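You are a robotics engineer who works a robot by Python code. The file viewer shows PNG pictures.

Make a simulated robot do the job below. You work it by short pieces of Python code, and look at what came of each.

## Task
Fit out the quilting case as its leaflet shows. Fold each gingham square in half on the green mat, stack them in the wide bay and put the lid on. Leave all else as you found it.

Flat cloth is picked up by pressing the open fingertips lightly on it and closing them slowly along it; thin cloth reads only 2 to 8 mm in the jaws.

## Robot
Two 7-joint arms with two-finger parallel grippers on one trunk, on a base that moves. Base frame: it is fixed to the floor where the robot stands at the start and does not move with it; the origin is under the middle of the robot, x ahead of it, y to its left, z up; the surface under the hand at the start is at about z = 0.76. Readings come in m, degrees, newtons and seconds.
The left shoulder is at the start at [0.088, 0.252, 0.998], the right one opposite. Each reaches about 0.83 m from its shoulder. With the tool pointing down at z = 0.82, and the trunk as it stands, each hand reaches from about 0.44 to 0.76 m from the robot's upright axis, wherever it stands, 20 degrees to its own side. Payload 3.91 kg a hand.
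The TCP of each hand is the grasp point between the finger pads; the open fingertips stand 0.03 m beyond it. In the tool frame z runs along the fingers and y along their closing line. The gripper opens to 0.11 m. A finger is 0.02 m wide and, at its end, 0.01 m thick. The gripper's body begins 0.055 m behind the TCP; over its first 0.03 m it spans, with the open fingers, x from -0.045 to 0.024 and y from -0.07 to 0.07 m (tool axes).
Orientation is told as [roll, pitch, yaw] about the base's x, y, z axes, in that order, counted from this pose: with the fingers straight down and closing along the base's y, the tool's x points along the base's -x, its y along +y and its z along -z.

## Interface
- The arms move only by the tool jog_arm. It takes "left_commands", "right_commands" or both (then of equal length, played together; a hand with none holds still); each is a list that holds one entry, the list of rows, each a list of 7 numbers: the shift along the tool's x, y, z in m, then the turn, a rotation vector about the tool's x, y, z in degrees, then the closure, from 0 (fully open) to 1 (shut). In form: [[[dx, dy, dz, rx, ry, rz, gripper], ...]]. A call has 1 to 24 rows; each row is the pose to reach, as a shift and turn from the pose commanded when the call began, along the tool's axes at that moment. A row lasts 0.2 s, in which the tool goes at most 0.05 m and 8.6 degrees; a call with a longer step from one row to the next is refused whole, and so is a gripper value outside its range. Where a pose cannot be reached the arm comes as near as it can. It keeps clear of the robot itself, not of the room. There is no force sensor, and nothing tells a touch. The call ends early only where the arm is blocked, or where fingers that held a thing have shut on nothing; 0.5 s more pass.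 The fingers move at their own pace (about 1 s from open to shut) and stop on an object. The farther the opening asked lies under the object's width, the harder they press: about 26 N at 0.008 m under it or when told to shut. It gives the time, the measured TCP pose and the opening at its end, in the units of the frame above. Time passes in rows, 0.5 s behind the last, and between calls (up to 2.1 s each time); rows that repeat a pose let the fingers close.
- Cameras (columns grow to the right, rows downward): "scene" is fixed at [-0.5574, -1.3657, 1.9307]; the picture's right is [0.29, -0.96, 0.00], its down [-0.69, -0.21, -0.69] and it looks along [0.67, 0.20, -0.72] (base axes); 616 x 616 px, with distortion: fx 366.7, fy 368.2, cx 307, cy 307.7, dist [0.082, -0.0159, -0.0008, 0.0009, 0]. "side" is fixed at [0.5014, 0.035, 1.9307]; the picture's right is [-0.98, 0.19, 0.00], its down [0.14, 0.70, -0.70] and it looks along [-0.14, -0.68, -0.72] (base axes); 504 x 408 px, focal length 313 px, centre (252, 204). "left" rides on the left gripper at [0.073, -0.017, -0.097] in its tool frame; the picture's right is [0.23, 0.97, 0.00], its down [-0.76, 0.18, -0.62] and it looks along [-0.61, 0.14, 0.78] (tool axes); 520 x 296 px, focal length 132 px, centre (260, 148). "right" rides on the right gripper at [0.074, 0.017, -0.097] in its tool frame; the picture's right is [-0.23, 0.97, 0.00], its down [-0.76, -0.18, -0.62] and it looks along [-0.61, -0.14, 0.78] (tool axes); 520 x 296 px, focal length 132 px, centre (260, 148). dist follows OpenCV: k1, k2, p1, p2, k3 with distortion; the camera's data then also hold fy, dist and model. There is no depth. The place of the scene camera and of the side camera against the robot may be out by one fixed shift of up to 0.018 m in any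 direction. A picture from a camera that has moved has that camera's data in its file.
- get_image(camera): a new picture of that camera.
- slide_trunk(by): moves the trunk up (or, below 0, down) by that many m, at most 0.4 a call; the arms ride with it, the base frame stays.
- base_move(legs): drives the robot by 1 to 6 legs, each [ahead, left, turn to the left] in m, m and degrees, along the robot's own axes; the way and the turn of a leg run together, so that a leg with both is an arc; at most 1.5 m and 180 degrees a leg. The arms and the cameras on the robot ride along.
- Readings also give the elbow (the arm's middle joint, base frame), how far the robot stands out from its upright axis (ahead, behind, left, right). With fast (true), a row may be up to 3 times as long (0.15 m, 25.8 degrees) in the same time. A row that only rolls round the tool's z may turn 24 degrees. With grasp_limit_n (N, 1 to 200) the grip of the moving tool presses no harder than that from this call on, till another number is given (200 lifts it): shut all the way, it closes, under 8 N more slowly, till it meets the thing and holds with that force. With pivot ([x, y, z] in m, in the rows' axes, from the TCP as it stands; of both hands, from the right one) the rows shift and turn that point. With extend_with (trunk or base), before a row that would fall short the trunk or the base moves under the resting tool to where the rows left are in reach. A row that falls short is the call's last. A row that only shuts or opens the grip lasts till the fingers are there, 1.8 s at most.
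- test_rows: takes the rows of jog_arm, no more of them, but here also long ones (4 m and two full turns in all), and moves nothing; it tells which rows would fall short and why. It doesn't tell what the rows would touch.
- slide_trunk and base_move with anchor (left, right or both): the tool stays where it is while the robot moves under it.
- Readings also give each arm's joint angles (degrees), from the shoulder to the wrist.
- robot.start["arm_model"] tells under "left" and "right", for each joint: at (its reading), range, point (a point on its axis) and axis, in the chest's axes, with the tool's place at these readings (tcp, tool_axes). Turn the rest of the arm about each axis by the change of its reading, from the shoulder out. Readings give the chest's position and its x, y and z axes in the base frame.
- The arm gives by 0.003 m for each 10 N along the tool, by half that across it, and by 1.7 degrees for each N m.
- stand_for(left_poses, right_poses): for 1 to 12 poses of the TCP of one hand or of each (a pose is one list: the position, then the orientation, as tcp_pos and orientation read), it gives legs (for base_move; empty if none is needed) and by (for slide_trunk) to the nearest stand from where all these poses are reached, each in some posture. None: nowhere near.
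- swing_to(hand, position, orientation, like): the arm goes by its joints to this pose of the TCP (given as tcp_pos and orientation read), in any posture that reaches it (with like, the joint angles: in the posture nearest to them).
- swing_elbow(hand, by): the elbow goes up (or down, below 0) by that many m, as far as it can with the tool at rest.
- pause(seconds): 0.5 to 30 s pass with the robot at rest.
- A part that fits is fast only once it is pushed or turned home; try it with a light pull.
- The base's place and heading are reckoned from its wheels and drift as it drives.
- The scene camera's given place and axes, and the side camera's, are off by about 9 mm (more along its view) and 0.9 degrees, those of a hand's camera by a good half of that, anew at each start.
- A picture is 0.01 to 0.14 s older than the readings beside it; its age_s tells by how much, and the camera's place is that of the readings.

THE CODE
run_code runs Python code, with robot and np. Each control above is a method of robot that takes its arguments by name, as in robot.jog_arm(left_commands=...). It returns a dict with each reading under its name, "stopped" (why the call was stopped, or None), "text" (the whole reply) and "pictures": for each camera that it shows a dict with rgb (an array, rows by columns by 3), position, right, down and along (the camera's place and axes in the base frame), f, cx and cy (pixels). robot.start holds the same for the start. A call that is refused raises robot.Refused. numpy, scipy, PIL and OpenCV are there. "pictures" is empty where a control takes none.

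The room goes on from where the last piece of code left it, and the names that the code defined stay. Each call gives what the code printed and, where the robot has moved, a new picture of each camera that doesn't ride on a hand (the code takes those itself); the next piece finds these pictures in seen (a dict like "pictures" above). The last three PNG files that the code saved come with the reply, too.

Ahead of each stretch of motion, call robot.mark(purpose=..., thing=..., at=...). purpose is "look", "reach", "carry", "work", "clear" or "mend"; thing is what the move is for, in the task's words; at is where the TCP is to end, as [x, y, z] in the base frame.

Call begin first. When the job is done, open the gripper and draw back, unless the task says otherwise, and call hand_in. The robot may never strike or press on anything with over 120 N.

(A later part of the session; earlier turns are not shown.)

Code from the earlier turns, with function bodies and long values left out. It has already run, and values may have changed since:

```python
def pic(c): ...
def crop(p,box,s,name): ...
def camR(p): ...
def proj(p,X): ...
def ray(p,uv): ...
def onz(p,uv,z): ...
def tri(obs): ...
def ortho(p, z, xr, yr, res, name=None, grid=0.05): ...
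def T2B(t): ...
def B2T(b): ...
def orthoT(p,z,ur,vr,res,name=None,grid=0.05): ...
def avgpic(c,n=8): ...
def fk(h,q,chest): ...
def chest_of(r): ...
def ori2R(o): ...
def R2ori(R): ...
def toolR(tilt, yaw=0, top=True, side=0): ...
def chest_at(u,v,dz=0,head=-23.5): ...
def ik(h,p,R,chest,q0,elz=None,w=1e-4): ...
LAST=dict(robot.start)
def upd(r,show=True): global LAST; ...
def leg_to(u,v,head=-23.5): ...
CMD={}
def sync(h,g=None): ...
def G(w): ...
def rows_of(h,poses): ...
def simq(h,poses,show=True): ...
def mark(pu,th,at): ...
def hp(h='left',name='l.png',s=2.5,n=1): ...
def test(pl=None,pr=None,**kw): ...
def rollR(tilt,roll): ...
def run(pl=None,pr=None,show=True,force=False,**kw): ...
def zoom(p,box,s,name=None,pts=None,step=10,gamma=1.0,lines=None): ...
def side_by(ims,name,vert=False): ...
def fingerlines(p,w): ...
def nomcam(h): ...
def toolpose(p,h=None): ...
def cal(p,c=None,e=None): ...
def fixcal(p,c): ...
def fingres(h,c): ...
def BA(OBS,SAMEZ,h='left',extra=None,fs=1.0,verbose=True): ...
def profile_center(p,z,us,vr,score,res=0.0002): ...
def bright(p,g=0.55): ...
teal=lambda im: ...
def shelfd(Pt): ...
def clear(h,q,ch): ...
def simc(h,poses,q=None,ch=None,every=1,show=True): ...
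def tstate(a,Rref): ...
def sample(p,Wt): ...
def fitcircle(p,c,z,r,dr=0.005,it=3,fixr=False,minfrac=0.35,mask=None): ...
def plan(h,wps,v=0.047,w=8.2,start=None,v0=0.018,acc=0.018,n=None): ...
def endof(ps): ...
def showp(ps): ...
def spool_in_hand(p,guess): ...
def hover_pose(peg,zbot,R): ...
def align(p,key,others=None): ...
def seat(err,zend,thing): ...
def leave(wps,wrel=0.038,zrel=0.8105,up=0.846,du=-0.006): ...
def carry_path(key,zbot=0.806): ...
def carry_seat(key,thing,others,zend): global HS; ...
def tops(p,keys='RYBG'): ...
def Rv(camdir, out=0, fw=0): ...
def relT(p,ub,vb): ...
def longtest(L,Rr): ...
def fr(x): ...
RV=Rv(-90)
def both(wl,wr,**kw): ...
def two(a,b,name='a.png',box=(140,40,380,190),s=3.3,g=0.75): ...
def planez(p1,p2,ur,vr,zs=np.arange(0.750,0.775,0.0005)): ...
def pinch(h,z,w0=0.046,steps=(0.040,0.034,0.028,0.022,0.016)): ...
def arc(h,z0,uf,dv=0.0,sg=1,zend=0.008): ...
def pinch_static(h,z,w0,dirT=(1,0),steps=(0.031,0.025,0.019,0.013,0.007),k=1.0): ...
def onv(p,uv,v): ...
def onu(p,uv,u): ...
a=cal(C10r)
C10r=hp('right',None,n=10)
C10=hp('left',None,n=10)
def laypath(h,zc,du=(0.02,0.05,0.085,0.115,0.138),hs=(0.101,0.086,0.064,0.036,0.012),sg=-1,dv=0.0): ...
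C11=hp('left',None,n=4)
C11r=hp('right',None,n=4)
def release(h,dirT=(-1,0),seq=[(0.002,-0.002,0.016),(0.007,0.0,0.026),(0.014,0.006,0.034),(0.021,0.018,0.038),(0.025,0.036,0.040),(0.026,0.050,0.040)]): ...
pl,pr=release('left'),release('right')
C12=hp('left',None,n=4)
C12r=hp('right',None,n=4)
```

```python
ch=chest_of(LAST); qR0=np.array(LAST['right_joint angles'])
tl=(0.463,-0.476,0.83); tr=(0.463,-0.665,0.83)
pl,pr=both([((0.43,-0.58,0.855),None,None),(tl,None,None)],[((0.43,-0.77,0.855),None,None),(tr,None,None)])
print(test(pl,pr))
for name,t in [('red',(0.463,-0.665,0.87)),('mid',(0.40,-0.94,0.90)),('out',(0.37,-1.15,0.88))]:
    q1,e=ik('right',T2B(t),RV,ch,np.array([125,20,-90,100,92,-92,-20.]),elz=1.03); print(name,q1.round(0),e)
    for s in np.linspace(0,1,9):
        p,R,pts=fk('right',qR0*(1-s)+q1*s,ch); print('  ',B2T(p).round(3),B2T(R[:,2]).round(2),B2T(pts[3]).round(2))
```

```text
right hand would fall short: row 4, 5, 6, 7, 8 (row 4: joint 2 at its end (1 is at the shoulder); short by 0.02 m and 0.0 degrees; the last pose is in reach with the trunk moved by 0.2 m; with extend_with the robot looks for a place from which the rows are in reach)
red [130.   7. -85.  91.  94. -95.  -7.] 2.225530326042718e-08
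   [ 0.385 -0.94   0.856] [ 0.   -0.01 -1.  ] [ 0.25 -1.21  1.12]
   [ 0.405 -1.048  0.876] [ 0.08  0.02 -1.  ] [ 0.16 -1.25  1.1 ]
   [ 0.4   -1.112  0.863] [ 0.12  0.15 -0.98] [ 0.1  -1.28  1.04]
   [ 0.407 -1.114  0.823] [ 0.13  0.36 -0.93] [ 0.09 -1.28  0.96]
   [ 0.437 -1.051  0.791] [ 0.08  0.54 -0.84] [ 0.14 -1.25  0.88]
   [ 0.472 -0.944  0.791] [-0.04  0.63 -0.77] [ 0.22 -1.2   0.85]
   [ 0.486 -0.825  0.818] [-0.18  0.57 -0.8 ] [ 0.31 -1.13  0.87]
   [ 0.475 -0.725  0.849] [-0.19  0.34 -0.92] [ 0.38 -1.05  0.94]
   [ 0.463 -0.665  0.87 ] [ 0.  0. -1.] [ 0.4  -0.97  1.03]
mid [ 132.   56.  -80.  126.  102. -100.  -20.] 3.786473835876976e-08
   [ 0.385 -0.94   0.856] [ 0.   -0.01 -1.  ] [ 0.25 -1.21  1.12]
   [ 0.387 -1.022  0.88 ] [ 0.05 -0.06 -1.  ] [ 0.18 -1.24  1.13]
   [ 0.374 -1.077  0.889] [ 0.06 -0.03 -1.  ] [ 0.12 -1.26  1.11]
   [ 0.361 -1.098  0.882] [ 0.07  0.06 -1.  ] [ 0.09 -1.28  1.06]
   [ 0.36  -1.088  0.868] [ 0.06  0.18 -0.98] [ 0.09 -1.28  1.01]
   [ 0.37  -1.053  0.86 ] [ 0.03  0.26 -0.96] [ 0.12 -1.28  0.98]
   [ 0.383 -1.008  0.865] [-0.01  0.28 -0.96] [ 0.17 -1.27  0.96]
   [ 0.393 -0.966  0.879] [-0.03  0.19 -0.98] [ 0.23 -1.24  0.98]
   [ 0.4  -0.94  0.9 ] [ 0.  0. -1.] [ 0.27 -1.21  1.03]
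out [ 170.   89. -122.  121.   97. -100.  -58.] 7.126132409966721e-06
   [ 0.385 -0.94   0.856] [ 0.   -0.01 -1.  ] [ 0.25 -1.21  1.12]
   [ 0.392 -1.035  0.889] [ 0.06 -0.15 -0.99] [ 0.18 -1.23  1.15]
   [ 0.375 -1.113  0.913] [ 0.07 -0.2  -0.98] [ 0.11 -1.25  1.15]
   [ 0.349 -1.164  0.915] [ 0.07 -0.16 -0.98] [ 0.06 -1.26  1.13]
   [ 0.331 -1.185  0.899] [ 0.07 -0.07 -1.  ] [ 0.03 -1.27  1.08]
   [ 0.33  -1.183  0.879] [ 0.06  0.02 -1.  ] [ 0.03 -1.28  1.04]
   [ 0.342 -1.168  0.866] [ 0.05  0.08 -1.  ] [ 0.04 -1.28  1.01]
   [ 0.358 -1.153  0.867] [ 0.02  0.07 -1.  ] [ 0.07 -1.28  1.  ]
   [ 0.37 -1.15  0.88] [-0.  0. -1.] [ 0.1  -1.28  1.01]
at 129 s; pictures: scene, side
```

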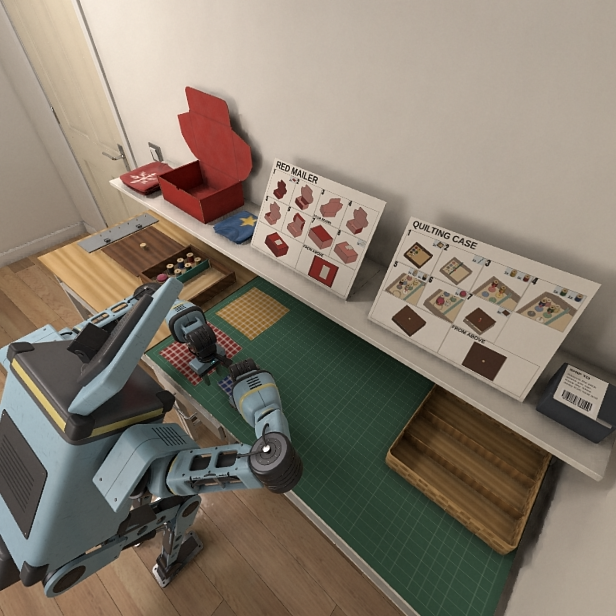

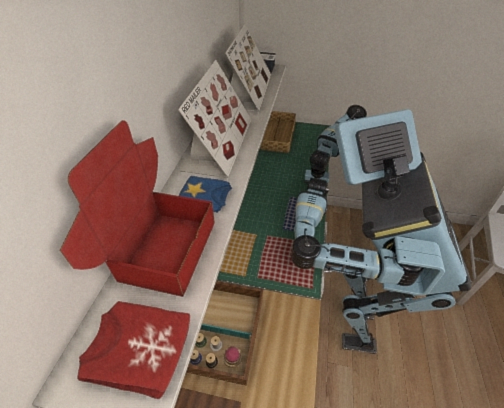

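```python
t=(0.405,-0.92,0.895)
q1,e=ik('right',T2B(t),RV,ch,np.array([130,50,-82,122,100,-100,-20.]),elz=1.02); print(q1.round(0))
print(min(B2T(fk('right',qR0*(1-s)+q1*s,ch)[0])[2] for s in np.linspace(0,1,20)))
mark('reach','red gingham square',t)
r=upd(robot.swing_to(hand='right',position=[float(x) for x in T2B(t)],orientation=[float(x) for x in R2ori(RV)],like=[float(x) for x in q1])); sync('right')
tl=(0.463,-0.476,0.822); tr=(0.460,-0.665,0.823)
pl,pr=both([((0.44,-0.55,0.85),None,None),(tl,RV,G(0.036))],[((0.44,-0.74,0.865),RV,None),(tr,RV,G(0.036))])
mark('reach','red gingham square',tl)
r=run(pl,pr)
D1=hp('left',None,n=4); D1r=hp('right',None,n=4)
side_by([orthoT(bright(cal(D1),0.8),0.762,(0.32,0.62),(-0.62,-0.42),0.0003,grid=0.02),orthoT(bright(cal(D1r),0.8),0.763,(0.32,0.62),(-0.80,-0.58),0.0003,grid=0.02)],'a.png')
```

```text
[ 128.   52.  -77.  125.  100. -101.  -17.]
0.8537837206860336
left T [ 0.3891 -0.7492  0.8546] w 0.0407 elbowT [ 0.404 -0.443  1.006] q [125.4, 6.3, -82.7, 104.2, -88.5, 97.2, 8.7] ori [-0.2, 0.0, 66.6]
right T [ 0.4053 -0.9198  0.8951] w 0.0385 elbowT [ 0.289 -1.198  1.02 ] q [128.4, 52.3, -77.4, 124.6, 99.9, -101.2, -17.1] ori [-0.1, 0.1, 66.5]
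t 135.1 base [-0.2938, -0.6331, -24.0] chest [-0.2311, -0.6611, 1.0144]
left T [ 0.4636 -0.476   0.822 ] err mm [ 0.6 -0.   0. ] deg [-0.3 -0.   0.1] w 0.0365 el [ 0.307 -0.211  0.982] q [120.  51. -81. 115. -91.  96. -25.] chestz 1.0133 t 137.3
right T [ 0.4597 -0.6654  0.823 ] err mm [-0.3 -0.4  0. ] deg [ 0.2  0.1 -0.1] w 0.0354 el [ 0.399 -0.968  0.996] q [124.   8. -86.  92.  89. -93.  -6.] chestz 1.0133 t 137.3
at 137 s; pictures: scene, side, a.png
```

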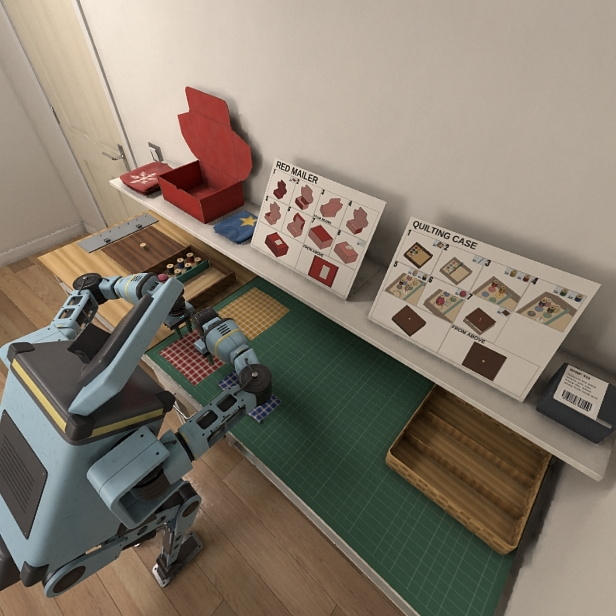

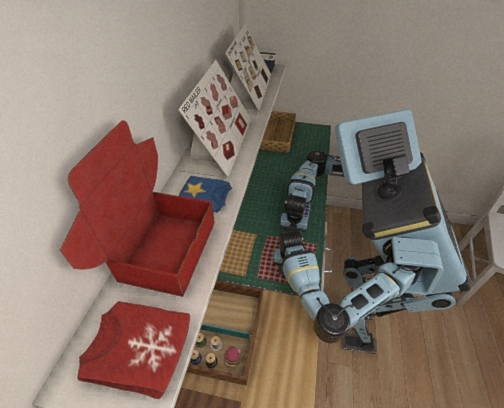

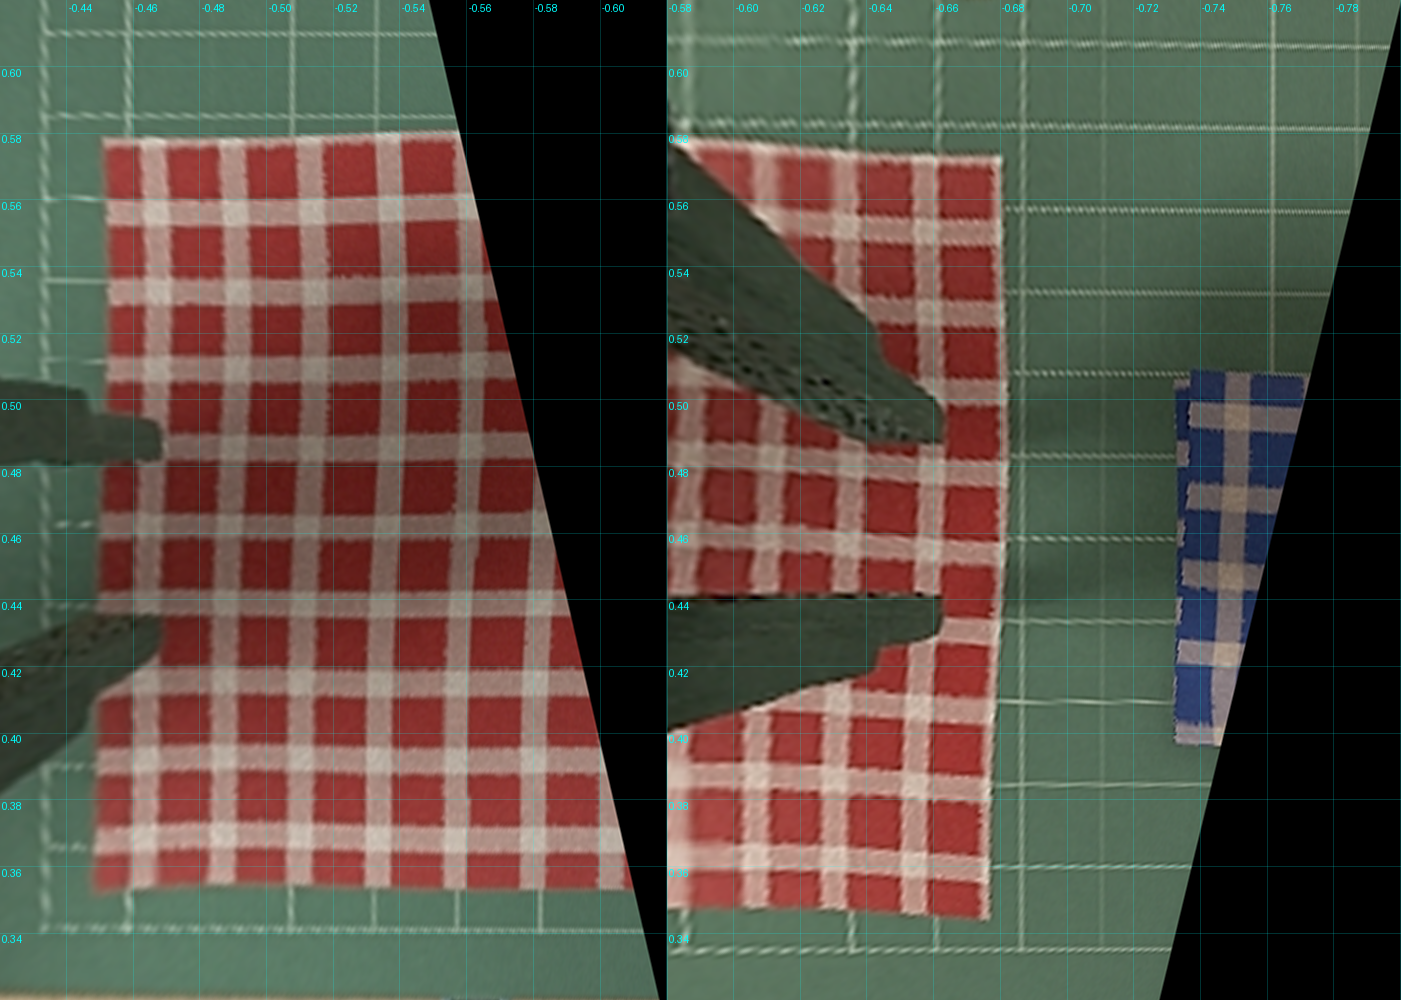

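```python
def touch(tl,tr,thing,R=None):
    pl,pr=both([(tl,R,None,0.003)],[(tr,R,None,0.003)],v=0.014,v0=0.008,acc=0.006)
    mark('reach',thing,tl); run(pl,pr)
    return [B2T(LAST[h+'_tcp_pos'])[2]-t[2] for h,t in (('left',tl),('right',tr))]
tl=(0.4658,-0.470,0.7900); tr=(0.4597,-0.6625,0.7912)
e=touch(tl,tr,'red gingham square'); print(e)
if min(e)>0.0009:
    zl,zr=[B2T(LAST[h+'_tcp_pos'])[2]-0.0016 for h in('left','right')]
    mark('work','red gingham square',tl)
    st_=(0.030,0.024,0.018,0.013)
    run(pinch('left',zl,steps=st_),pinch('right',zr,steps=st_))
D2=hp('left',None,n=4); D2r=hp('right',None,n=4); two(D2,D2r,'b.png',box=(140,20,400,190),s=3)
```

```text
left T [ 0.4662 -0.4708  0.7929] err mm [ 0.4 -0.8  2.9] deg [-0.1 -0.5  0.1] w 0.0361 el [ 0.303 -0.208  0.973] q [117.  51. -84. 115. -95.  92. -26.] chestz 1.0145 t 139.0
right T [ 0.4593 -0.6624  0.7948] err mm [-0.4  0.1  3.6] deg [ 0.3 -0.  -0.1] w 0.0354 el [ 0.398 -0.965  0.98 ] q [122.   7. -88.  92.  86. -91.  -6.] chestz 1.0145 t 139.0
[np.float64(0.0029000000000000137), np.float64(0.0035999999999999366)]
left T [ 0.4659 -0.4703  0.7926] err mm [ 0.1 -0.3  1.3] deg [ 0.  -0.1  0.1] w 0.0 el [ 0.303 -0.208  0.973] q [118.  51. -84. 115. -95.  92. -26.] chestz 1.0144 t 141.1
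right T [ 0.459  -0.6622  0.7949] err mm [-0.7  0.3  1.7] deg [0.3 0.1 0. ] w 0.002 el [ 0.398 -0.965  0.98 ] q [122.   7. -88.  92.  86. -91.  -6.] chestz 1.0144 t 141.1
at 141 s; pictures: scene, side, b.png
```

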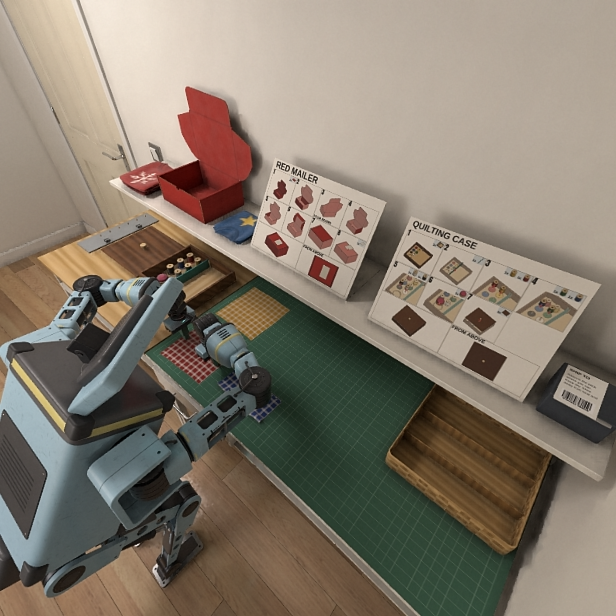

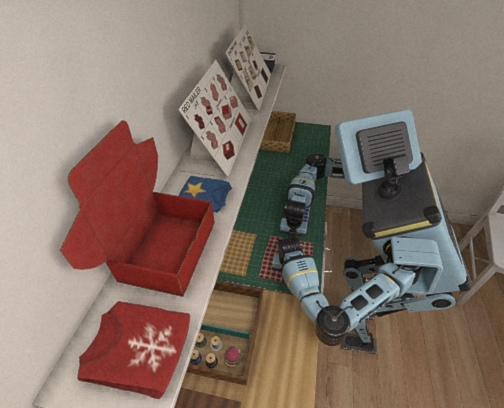

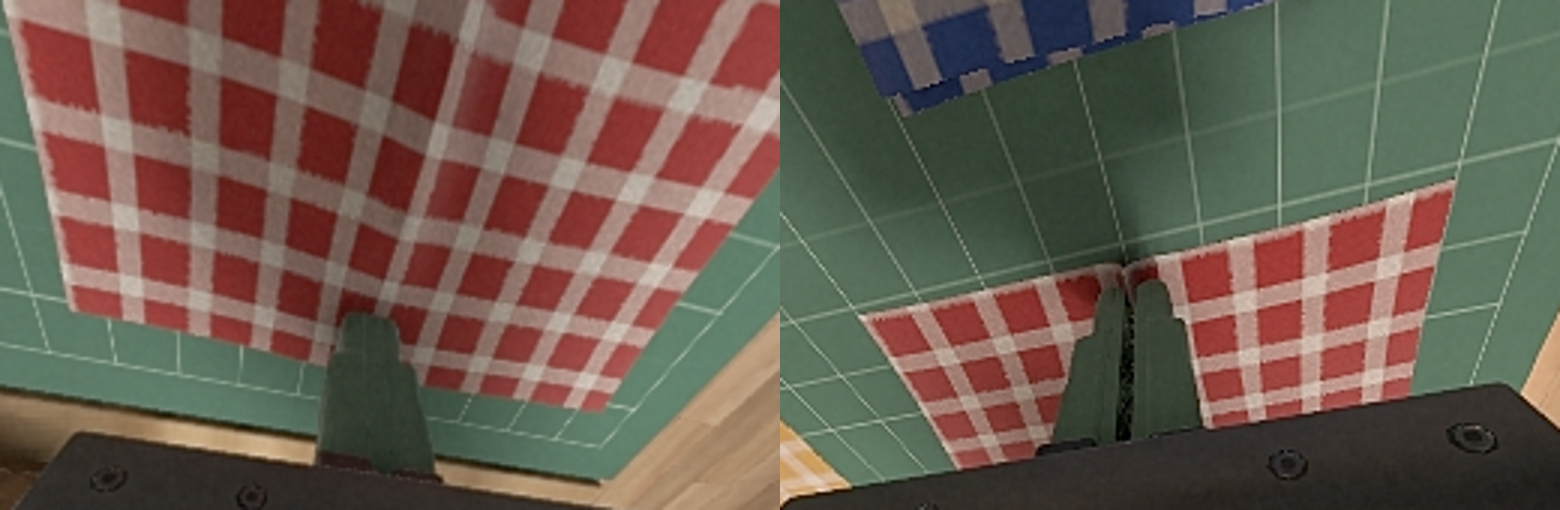

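```python
side_by([orthoT(bright(cal(D2),0.8),0.7625,(0.32,0.62),(-0.62,-0.42),0.0003,grid=0.02),orthoT(bright(cal(D2r),0.8),0.7645,(0.32,0.62),(-0.80,-0.58),0.0003,grid=0.02)],'a.png')
```

```text
at 141 s; pictures: a.png
```

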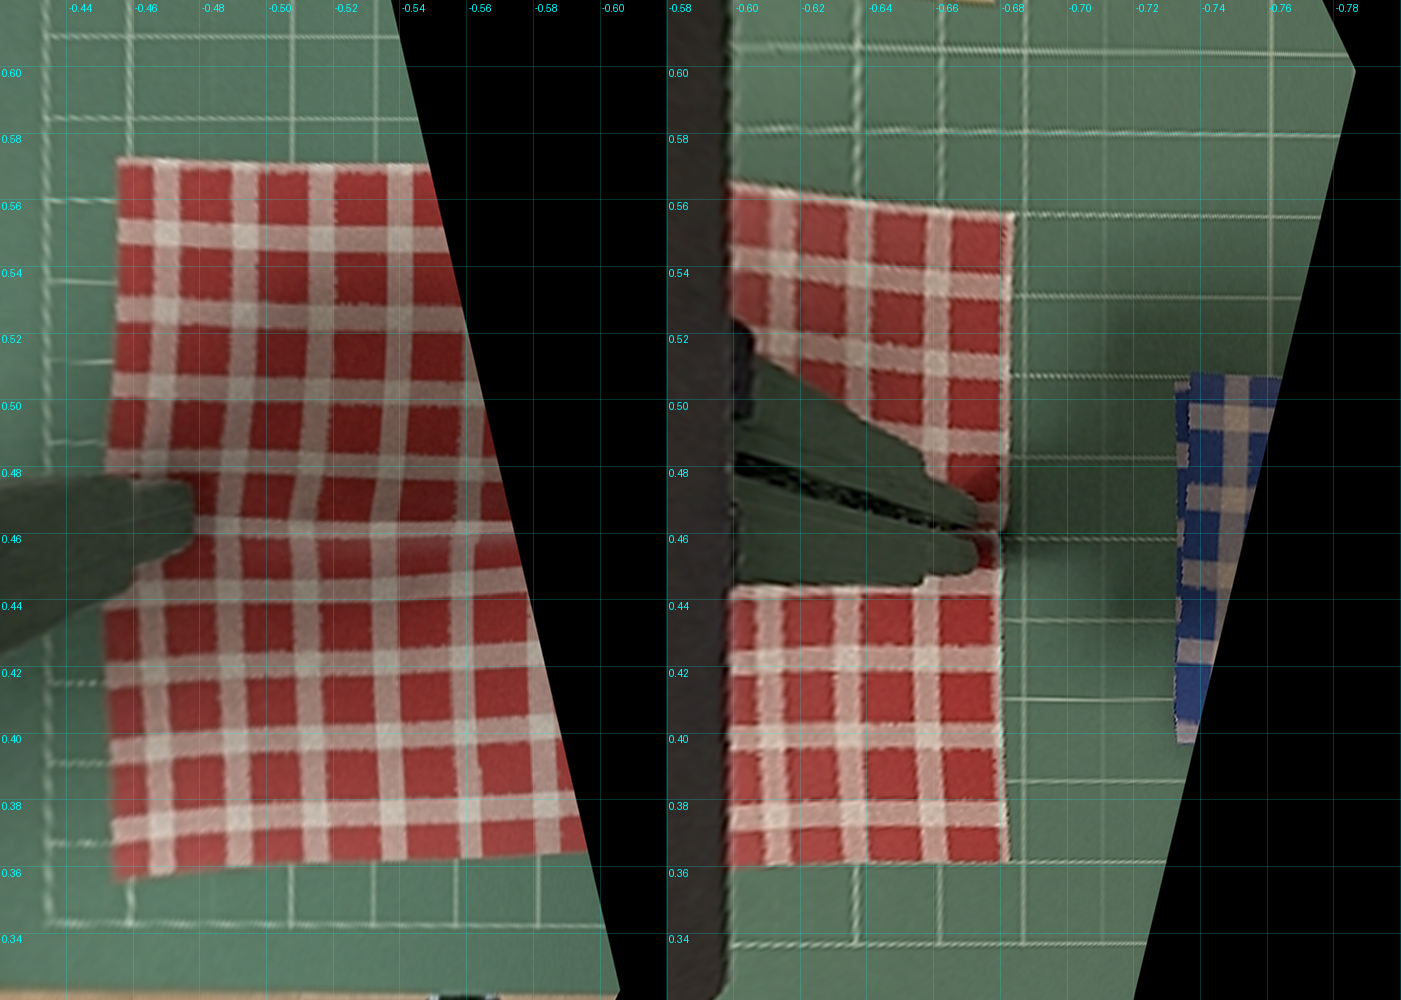

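```python
P_=lambda z:T2B((0.4652,-0.4715,z))
ps=[(P_(0.799),RV,1.0),(P_(0.803),RV,G(0.02)),(P_(0.803),RV,G(0.044)),(P_(0.797),RV,G(0.044)),(P_(0.7925),RV,G(0.044)),(P_(0.7906),RV,G(0.044)),(P_(0.7906),RV,G(0.044))]
ps+=[(P_(0.7906),RV,G(w)) for w in (0.039,0.034,0.029,0.024,0.019,0.014)]+[(P_(0.7906),RV,1.0)]
mark('mend','red gingham square',(0.4652,-0.4715,0.7906))
run(ps)
D3=hp('left',None,n=4); D3r=hp('right',None,n=4); two(D3,D3r,'b.png',box=(140,20,400,190),s=3); print(LAST['right_width'])
```

```text
left T [ 0.4657 -0.4719  0.7926] err mm [ 0.5 -0.4  2. ] deg [ 0.  -0.3  0.1] w 0.002 el [ 0.304 -0.209  0.972] q [117.  51. -83. 115. -95.  92. -26.] chestz 1.0144 t 145.8
0.002
at 146 s; pictures: scene, side, b.png
```

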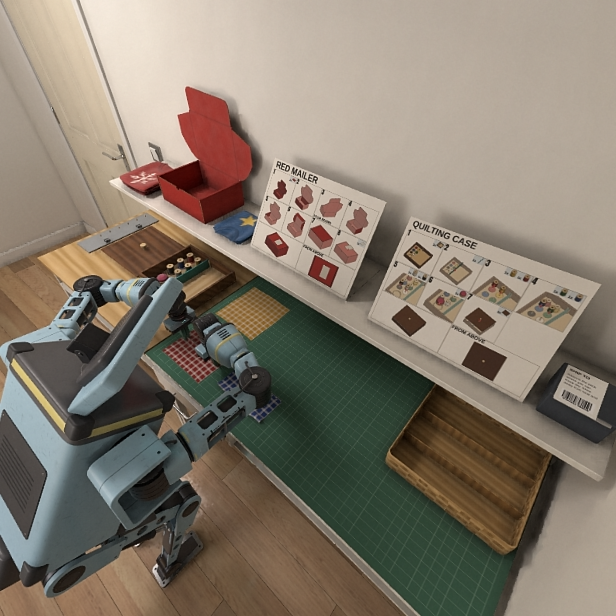

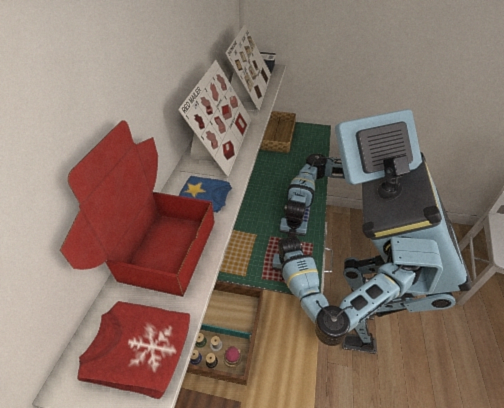

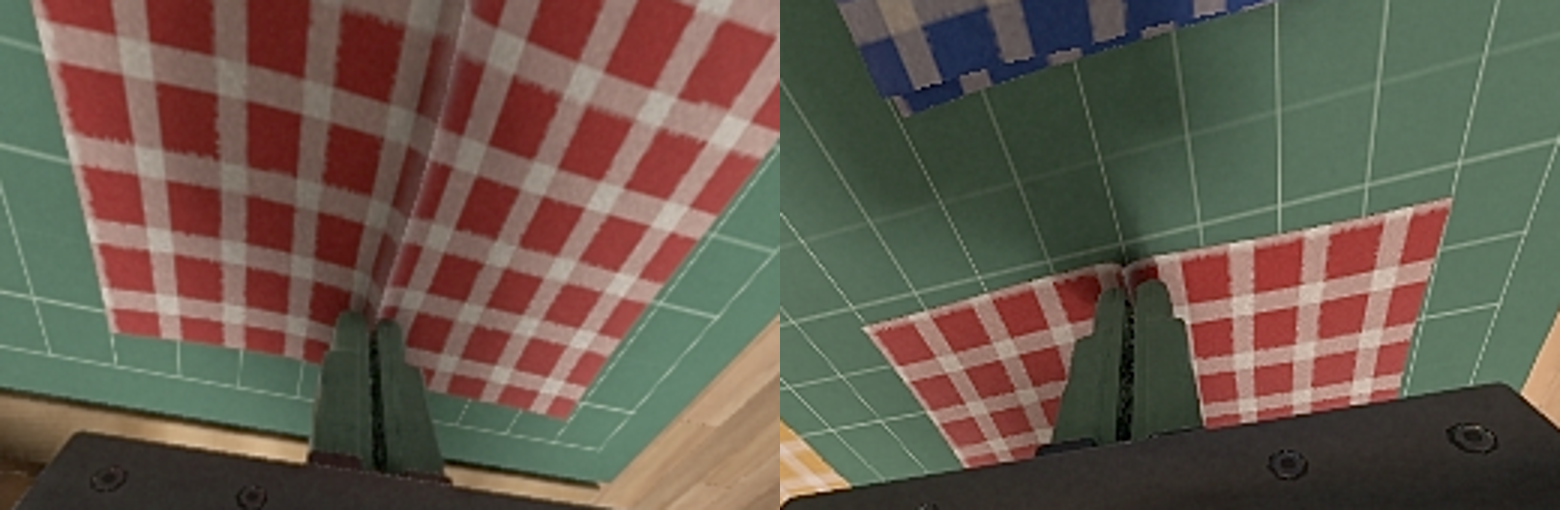

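```python
cl,cr=B2T(CMD['left']['p']),B2T(CMD['right']['p'])
up=lambda c,z0,ue:[((c[0]+0.004,c[1],z0+0.05),None,None),((c[0]+0.03,c[1],z0+0.098),None,None),((ue,c[1],z0+0.114),None,None)]
pl,pr=both(up(cl,0.7926,0.556),up(cr,0.7949,0.551),v=0.028,v0=0.008,acc=0.008); showp(pl)
mark('work','red gingham square',B2T(pl[-1][0]))
run(pl,pr)
D4=hp('left',None,n=2); D4r=hp('right',None,n=2); two(D4,D4r,'c.png',box=(180,0,340,190),s=4)
if min(LAST['left_width'],LAST['right_width'])>0.001:
    pl,pr=both(laypath('left',0.7926),laypath('right',0.7949),v=0.022,v0=0.012,acc=0.008)
    mark('work','red gingham square',B2T(pl[-1][0])); run(pl,pr)
    D5=hp('left',None,n=4); D5r=hp('right',None,n=4); two(D5,D5r,'b.png',box=(100,20,340,190),s=3.3)
    side_by([orthoT(bright(cal(D5),0.7),0.765,(0.38,0.58),(-0.62,-0.42),0.0003,grid=0.02),orthoT(bright(cal(D5r),0.7),0.767,(0.38,0.58),(-0.78,-0.58),0.0003,grid=0.02)],'a.png')
```

```text
8 [ 0.465 -0.471  0.802] [ 0.467 -0.471  0.822] [ 0.47  -0.471  0.848] [ 0.481 -0.471  0.874] [ 0.5   -0.471  0.893] [ 0.525 -0.471  0.903] [ 0.544 -0.471  0.906] [ 0.556 -0.472  0.907]
left T [ 0.5558 -0.4719  0.9071] err mm [-0.2 -0.4  0.5] deg [0.  0.  0.1] w 0.002 el [ 0.345 -0.258  1.025] q [129.  40. -79.  90. -87. 103. -39.] chestz 1.0146 t 147.9
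right T [ 0.5513 -0.6625  0.9091] err mm [ 0.3 -0.   0.2] deg [-0.   0.1  0.2] w 0.002 el [ 0.396 -0.923  1.044] q [ 132.   -0.  -82.   64.   92. -100.  -25.] chestz 1.0146 t 147.9
left T [ 0.4176 -0.4717  0.8047] err mm [-0.4 -0.2  0.1] deg [-0.1 -0.   0.1] w 0.002 el [ 0.286 -0.193  0.979] q [118.  55. -83. 125. -93.  93. -20.] chestz 1.0154 t 150.4
right T [ 0.4127 -0.6627  0.8074] err mm [-0.3 -0.2  0.5] deg [0.2 0.1 0. ] w 0.002 el [ 0.398 -0.972  0.985] q [122.   8. -88. 102.  87. -92.   3.] chestz 1.0154 t 150.4
at 150 s; pictures: scene, side, c.png, b.png, a.png
```

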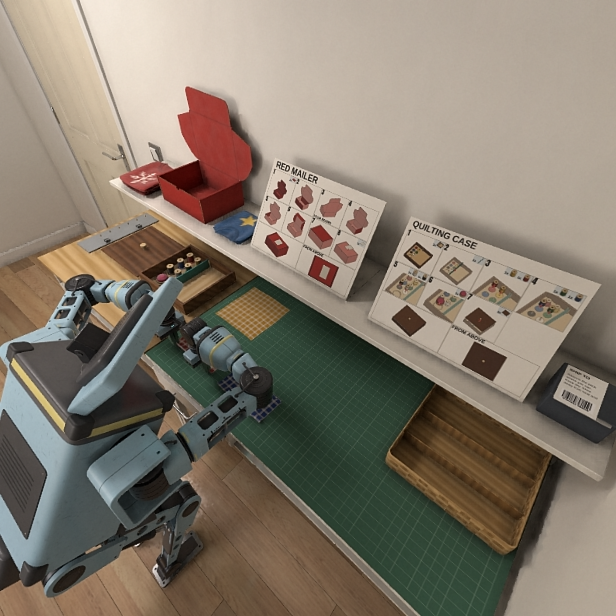

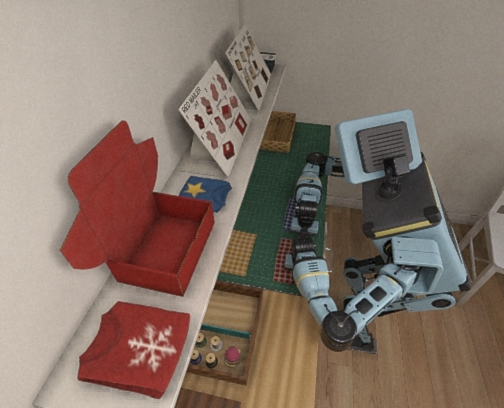

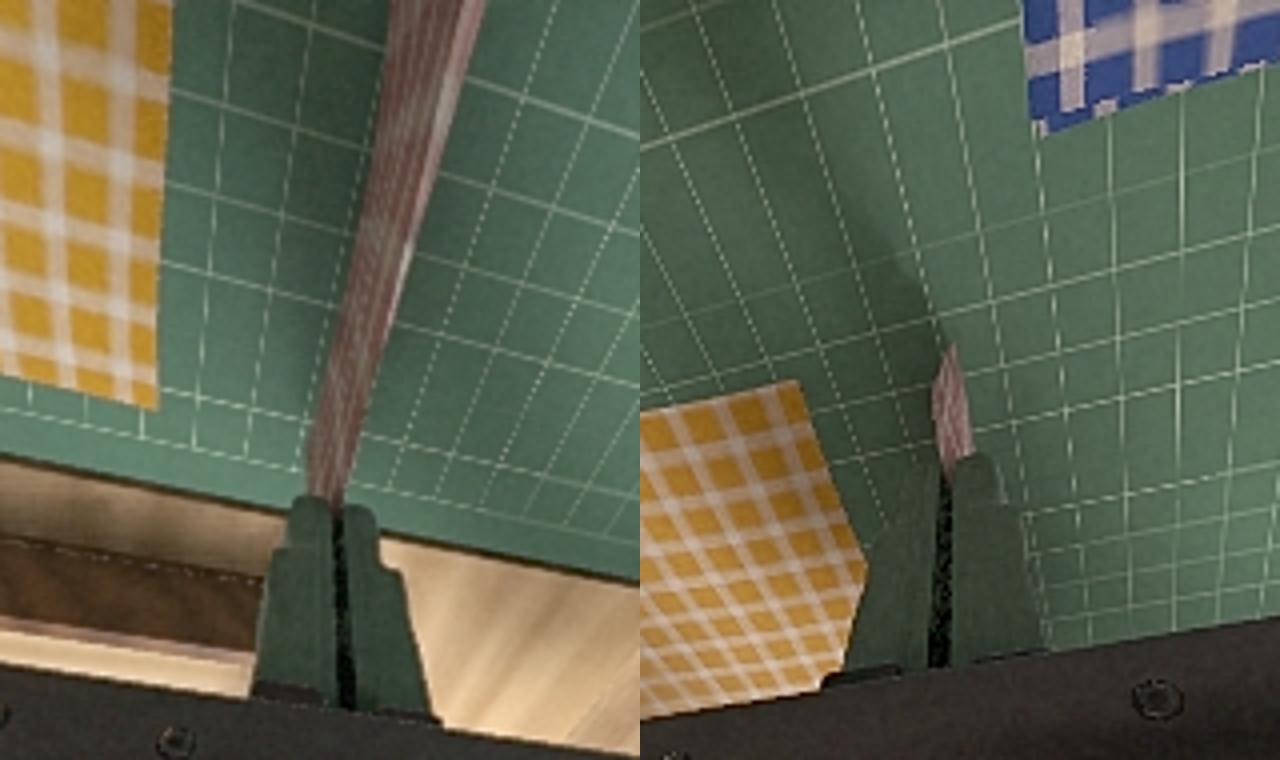

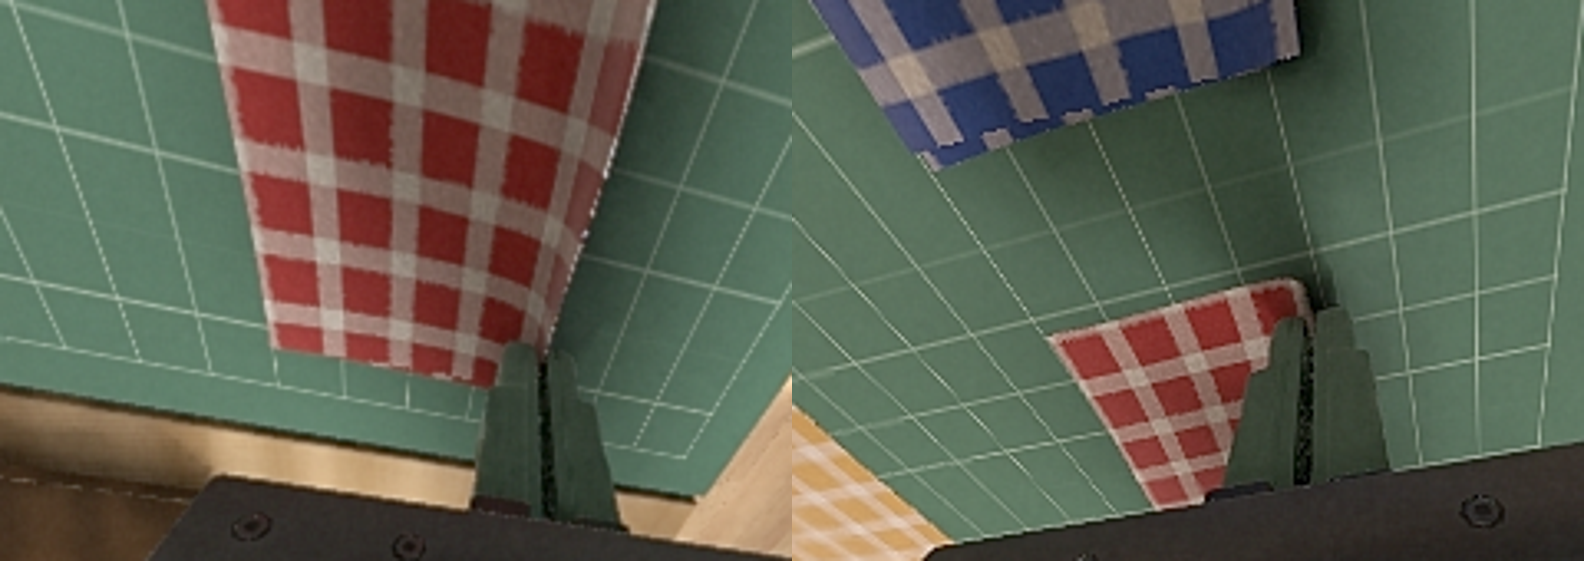

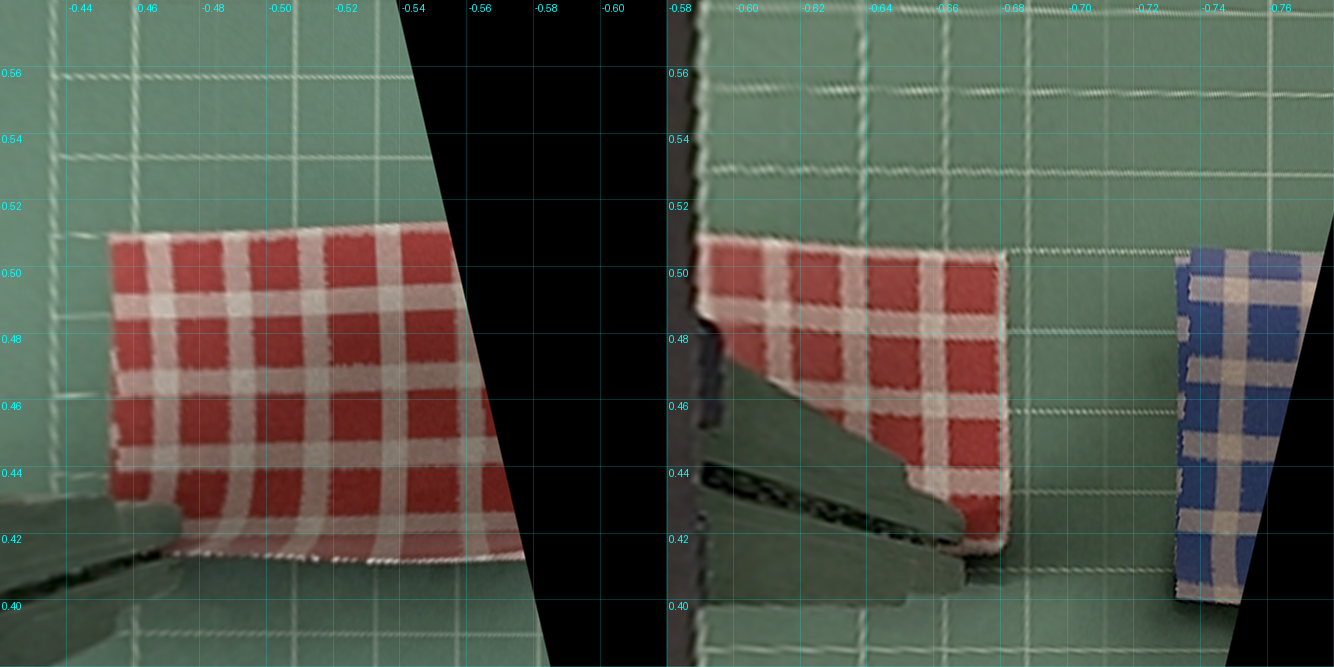

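```python
pl,pr=release('left'),release('right')
mark('clear','red gingham square',B2T(pl[-1][0]))
r=run(pl,pr)
D6=hp('left',None,n=4); D6r=hp('right',None,n=4)
side_by([orthoT(bright(cal(D6),0.7),0.765,(0.36,0.54),(-0.64,-0.42),0.0003,grid=0.02),orthoT(bright(cal(D6r),0.7),0.767,(0.36,0.54),(-0.76,-0.54),0.0003,grid=0.02)],'a.png')
def tipP(tip,R): return np.array(tip)-B2T(R[:,2])*0.03
ub,vb=0.112,-0.70; ch=chest_at(ub,vb,0.005)
for h,vv,z0 in [('left',-0.47,0.762),('right',-0.662,0.764)]:
    seq=[((0.52,vv,0.83),0),((0.70,vv,0.80),0),((0.738,vv,z0),0),((0.733,vv,z0+0.04),15),((0.72,vv,z0+0.08),27),((0.70,vv,z0+0.112),33),((0.64,vv,z0+0.08),30),((0.565,vv,z0+0.012),30)]
    poses=[(T2B(tipP(t,Rv(-90,0,f))),Rv(-90,0,f),0.5) for t,f in seq]
    simc(h,poses,ch=ch)
    globals()['S'+h]=[(relT(B2T(p),ub,vb),R,g) for p,R,g in poses]
print(longtest(Sleft,Sright))
```

```text
left T [ 0.3926 -0.4715  0.8548] err mm [0.6 0.  0.2] deg [-0.2  0.1  0.2] w 0.0383 el [ 0.281 -0.187  0.998] q [122.  57. -78. 130. -85.  98. -16.] chestz 1.0153 t 152.2
right T [ 0.3864 -0.663   0.8578] err mm [-0.6 -0.5  0.9] deg [ 0.3 -0.1 -0. ] w 0.0409 el [ 0.399 -0.97   1.01 ] q [126.   8. -83. 106.  92. -97.   8.] chestz 1.0153 t 152.2
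[ 0.52 -0.47  0.86] [123.  56. -77. 130. -84.  99. -16.] e0.0000 el [ 0.408 -0.187  1.   ] wr [ 0.52 -0.47  1.05] clear 0.084
[ 0.7  -0.47  0.83] [123.  39. -82.  89. -93.  96. -41.] e0.0000 el [ 0.476 -0.26   0.991] wr [ 0.7  -0.47  1.02] clear 0.022
[ 0.738 -0.47   0.792] [120.  34. -84.  77. -95.  92. -48.] e0.0000 el [ 0.491 -0.285  0.976] wr [ 0.738 -0.47   0.982] clear 0.053
[ 0.725 -0.47   0.831] [ 122.   42.  -82.   95. -105.   86.  -38.] e0.0000 el [ 0.466 -0.246  0.987] wr [ 0.676 -0.47   1.014] clear 0.031
[ 0.706 -0.47   0.869] [ 123.   48.  -80.  109. -113.   84.  -30.] e0.0000 el [ 0.444 -0.22   0.996] wr [ 0.62  -0.47   1.038] clear 0.014
[ 0.684 -0.47   0.899] [ 125.   52.  -79.  117. -116.   85.  -25.] e0.0000 el [ 0.43  -0.205  1.005] wr [ 0.58  -0.47   1.058] clear 0.026
[ 0.625 -0.47   0.868] [ 122.   56.  -80.  129. -116.   87.  -18.] e0.0000 el [ 0.41  -0.188  0.995] wr [ 0.53  -0.47   1.032] clear 0.083
[ 0.55 -0.47  0.8 ] [ 113.   61.  -86.  144. -129.   87.   -7.] e0.0000 el [ 0.382 -0.17   0.965] wr [ 0.455 -0.47   0.964] clear 0.183
[ 0.52  -0.662  0.86 ] [126.   8. -82. 106.  93. -97.   8.] e0.0000 el [ 0.534 -0.968  1.01 ] wr [ 0.52  -0.662  1.05 ] clear 0.073
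[ 0.7   -0.662  0.83 ] [126.  -0. -86.  63.  88. -93. -27.] e0.0000 el [ 0.533 -0.921  1.003] wr [ 0.7   -0.662  1.02 ] clear 0.018
[ 0.738 -0.662  0.794] [123.  -6. -88.  47.  86. -90. -37.] e0.0000 el [ 0.528 -0.888  0.987] wr [ 0.738 -0.662  0.984] clear 0.048
[ 0.725 -0.662  0.833] [127.   2. -89.  70.  77. -86. -22.] e0.0000 el [ 0.534 -0.936  1.009] wr [ 0.676 -0.662  1.016] clear 0.020
[ 0.706 -0.662  0.871] [131.   6. -90.  85.  68. -86. -10.] e0.0000 el [ 0.533 -0.958  1.031] wr [ 0.62  -0.662  1.04 ] clear 0.012
[ 0.684 -0.662  0.901] [134.   8. -89.  94.  65. -89.  -4.] e0.0000 el [ 0.531 -0.966  1.05 ] wr [ 0.58  -0.662  1.06 ] clear 0.025
[ 0.625 -0.662  0.87 ] [132.   8. -90. 104.  66. -92.   6.] e0.0000 el [ 0.532 -0.971  1.036] wr [ 0.53  -0.662  1.035] clear 0.068
[ 0.55  -0.662  0.802] [125.   6. -96. 117.  59. -95.  21.] e0.0000 el [ 0.534 -0.959  0.997] wr [ 0.455 -0.662  0.967] clear 0.100
every row is in reach
at 152 s; pictures: scene, side, a.png
```

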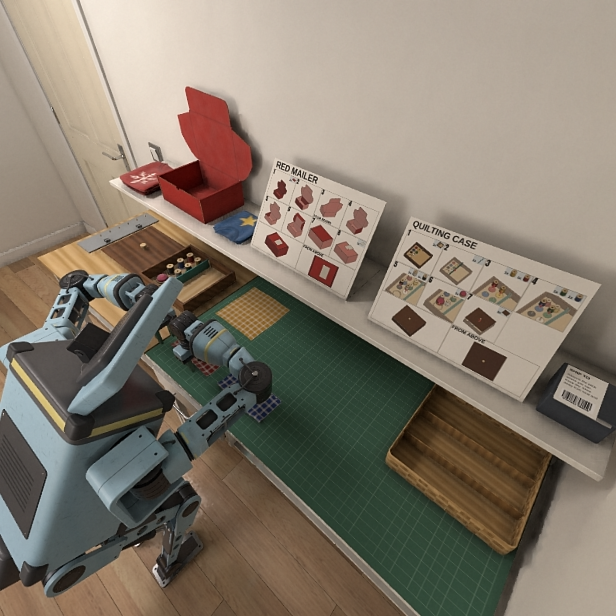

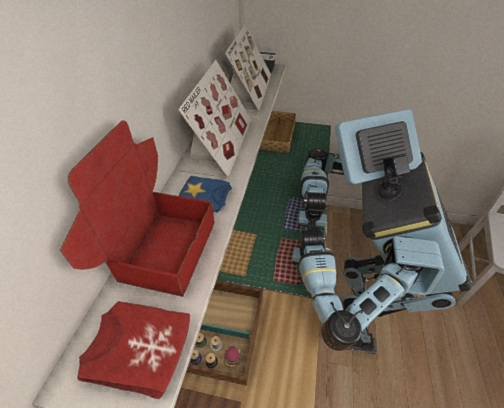

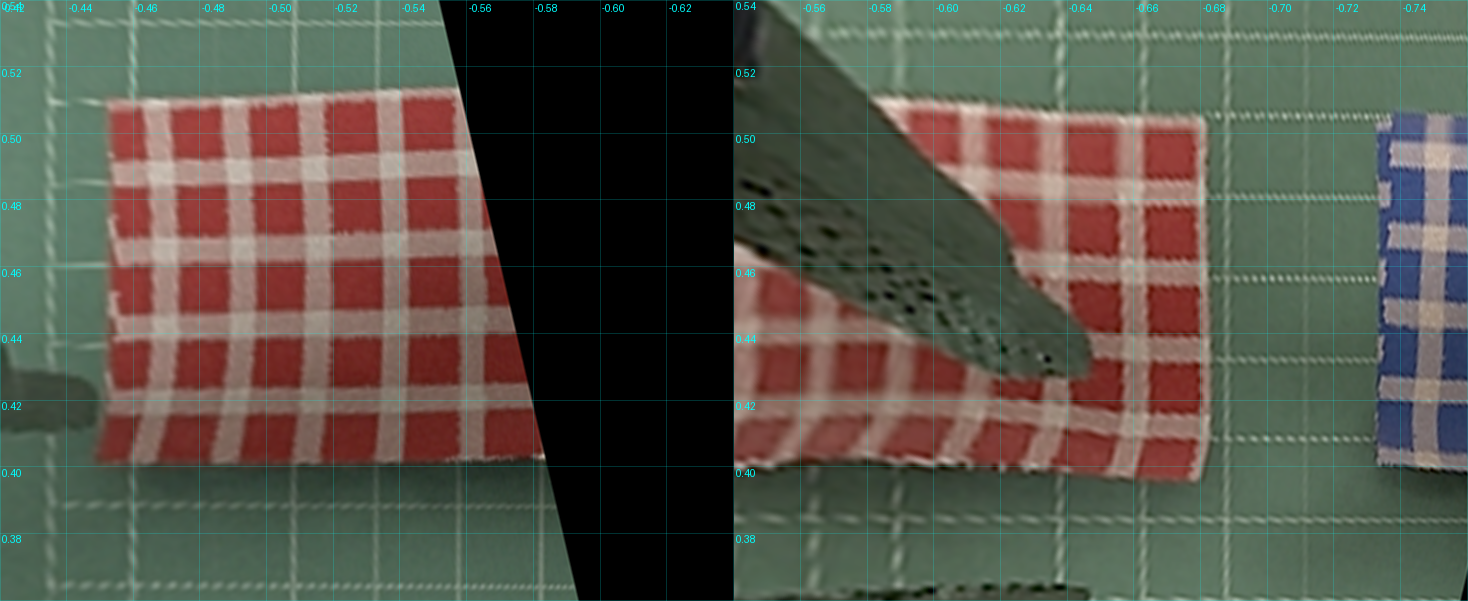

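```python
leg=leg_to(0.112,-0.70); print(leg)
mark('reach','yellow gingham square',(0.52,-0.47,0.855))
r=upd(robot.base_move(legs=[leg])); print(B2T([*r['robot x, y, heading'][:2],0])); sync('left');sync('right')
if not r['stopped']:
    tl=(0.736,-0.471,0.812); tr=(0.733,-0.662,0.814)
    pl,pr=both([((0.62,tl[1],0.835),RV,G(0.044)),(tl,RV,G(0.044))],[((0.62,tr[1],0.837),RV,G(0.044)),(tr,RV,G(0.044))])
    m=min(simc('left',pl,show=False)[1],simc('right',pr,show=False)[1]); print(m); assert m>0.012
    mark('reach','yellow gingham square',tl); run(pl,pr)
    E1=hp('left',None,n=4); E1r=hp('right',None,n=4)
    side_by([orthoT(bright(cal(E1),0.7),0.7635,(0.59,0.89),(-0.62,-0.42),0.0003,grid=0.02),orthoT(bright(cal(E1r),0.7),0.765,(0.59,0.89),(-0.80,-0.58),0.0003,grid=0.02)],'a.png')
```

```text
[0.12899324286359906, -0.0016939763287511463, 0.5]
left T [ 0.5187 -0.4727  0.8543] w 0.0383 elbowT [ 0.405 -0.189  0.998] q [122.2, 56.6, -77.9, 130.0, -85.3, 98.2, -15.7] ori [0.1, 0.2, 67.0]
right T [ 0.5137 -0.6638  0.857 ] w 0.0409 elbowT [ 0.528 -0.971  1.009] q [125.9, 7.8, -82.8, 106.2, 92.3, -96.6, 7.9] ori [0.0, -0.3, 66.9]
t 153.8 base [-0.1815, -0.6856, -23.7] chest [-0.1152, -0.715, 1.0152]
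[ 0.1069 -0.7011  0.    ]
0.023459875633495525
left T [ 0.7359 -0.4705  0.8124] err mm [-0.1  0.5  0.4] deg [-0.   0.1 -0. ] w 0.0433 el [ 0.488 -0.288  0.983] q [121.  34. -82.  76. -95.  94. -48.] chestz 1.0143 t 155.7
right T [ 0.7331 -0.6621  0.814 ] err mm [ 0.1 -0.1  0. ] deg [ 0.   0.2 -0.2] w 0.044 el [ 0.522 -0.886  0.995] q [124.  -7. -86.  46.  86. -92. -38.] chestz 1.0143 t 155.7
at 156 s; pictures: scene, side, a.png
```

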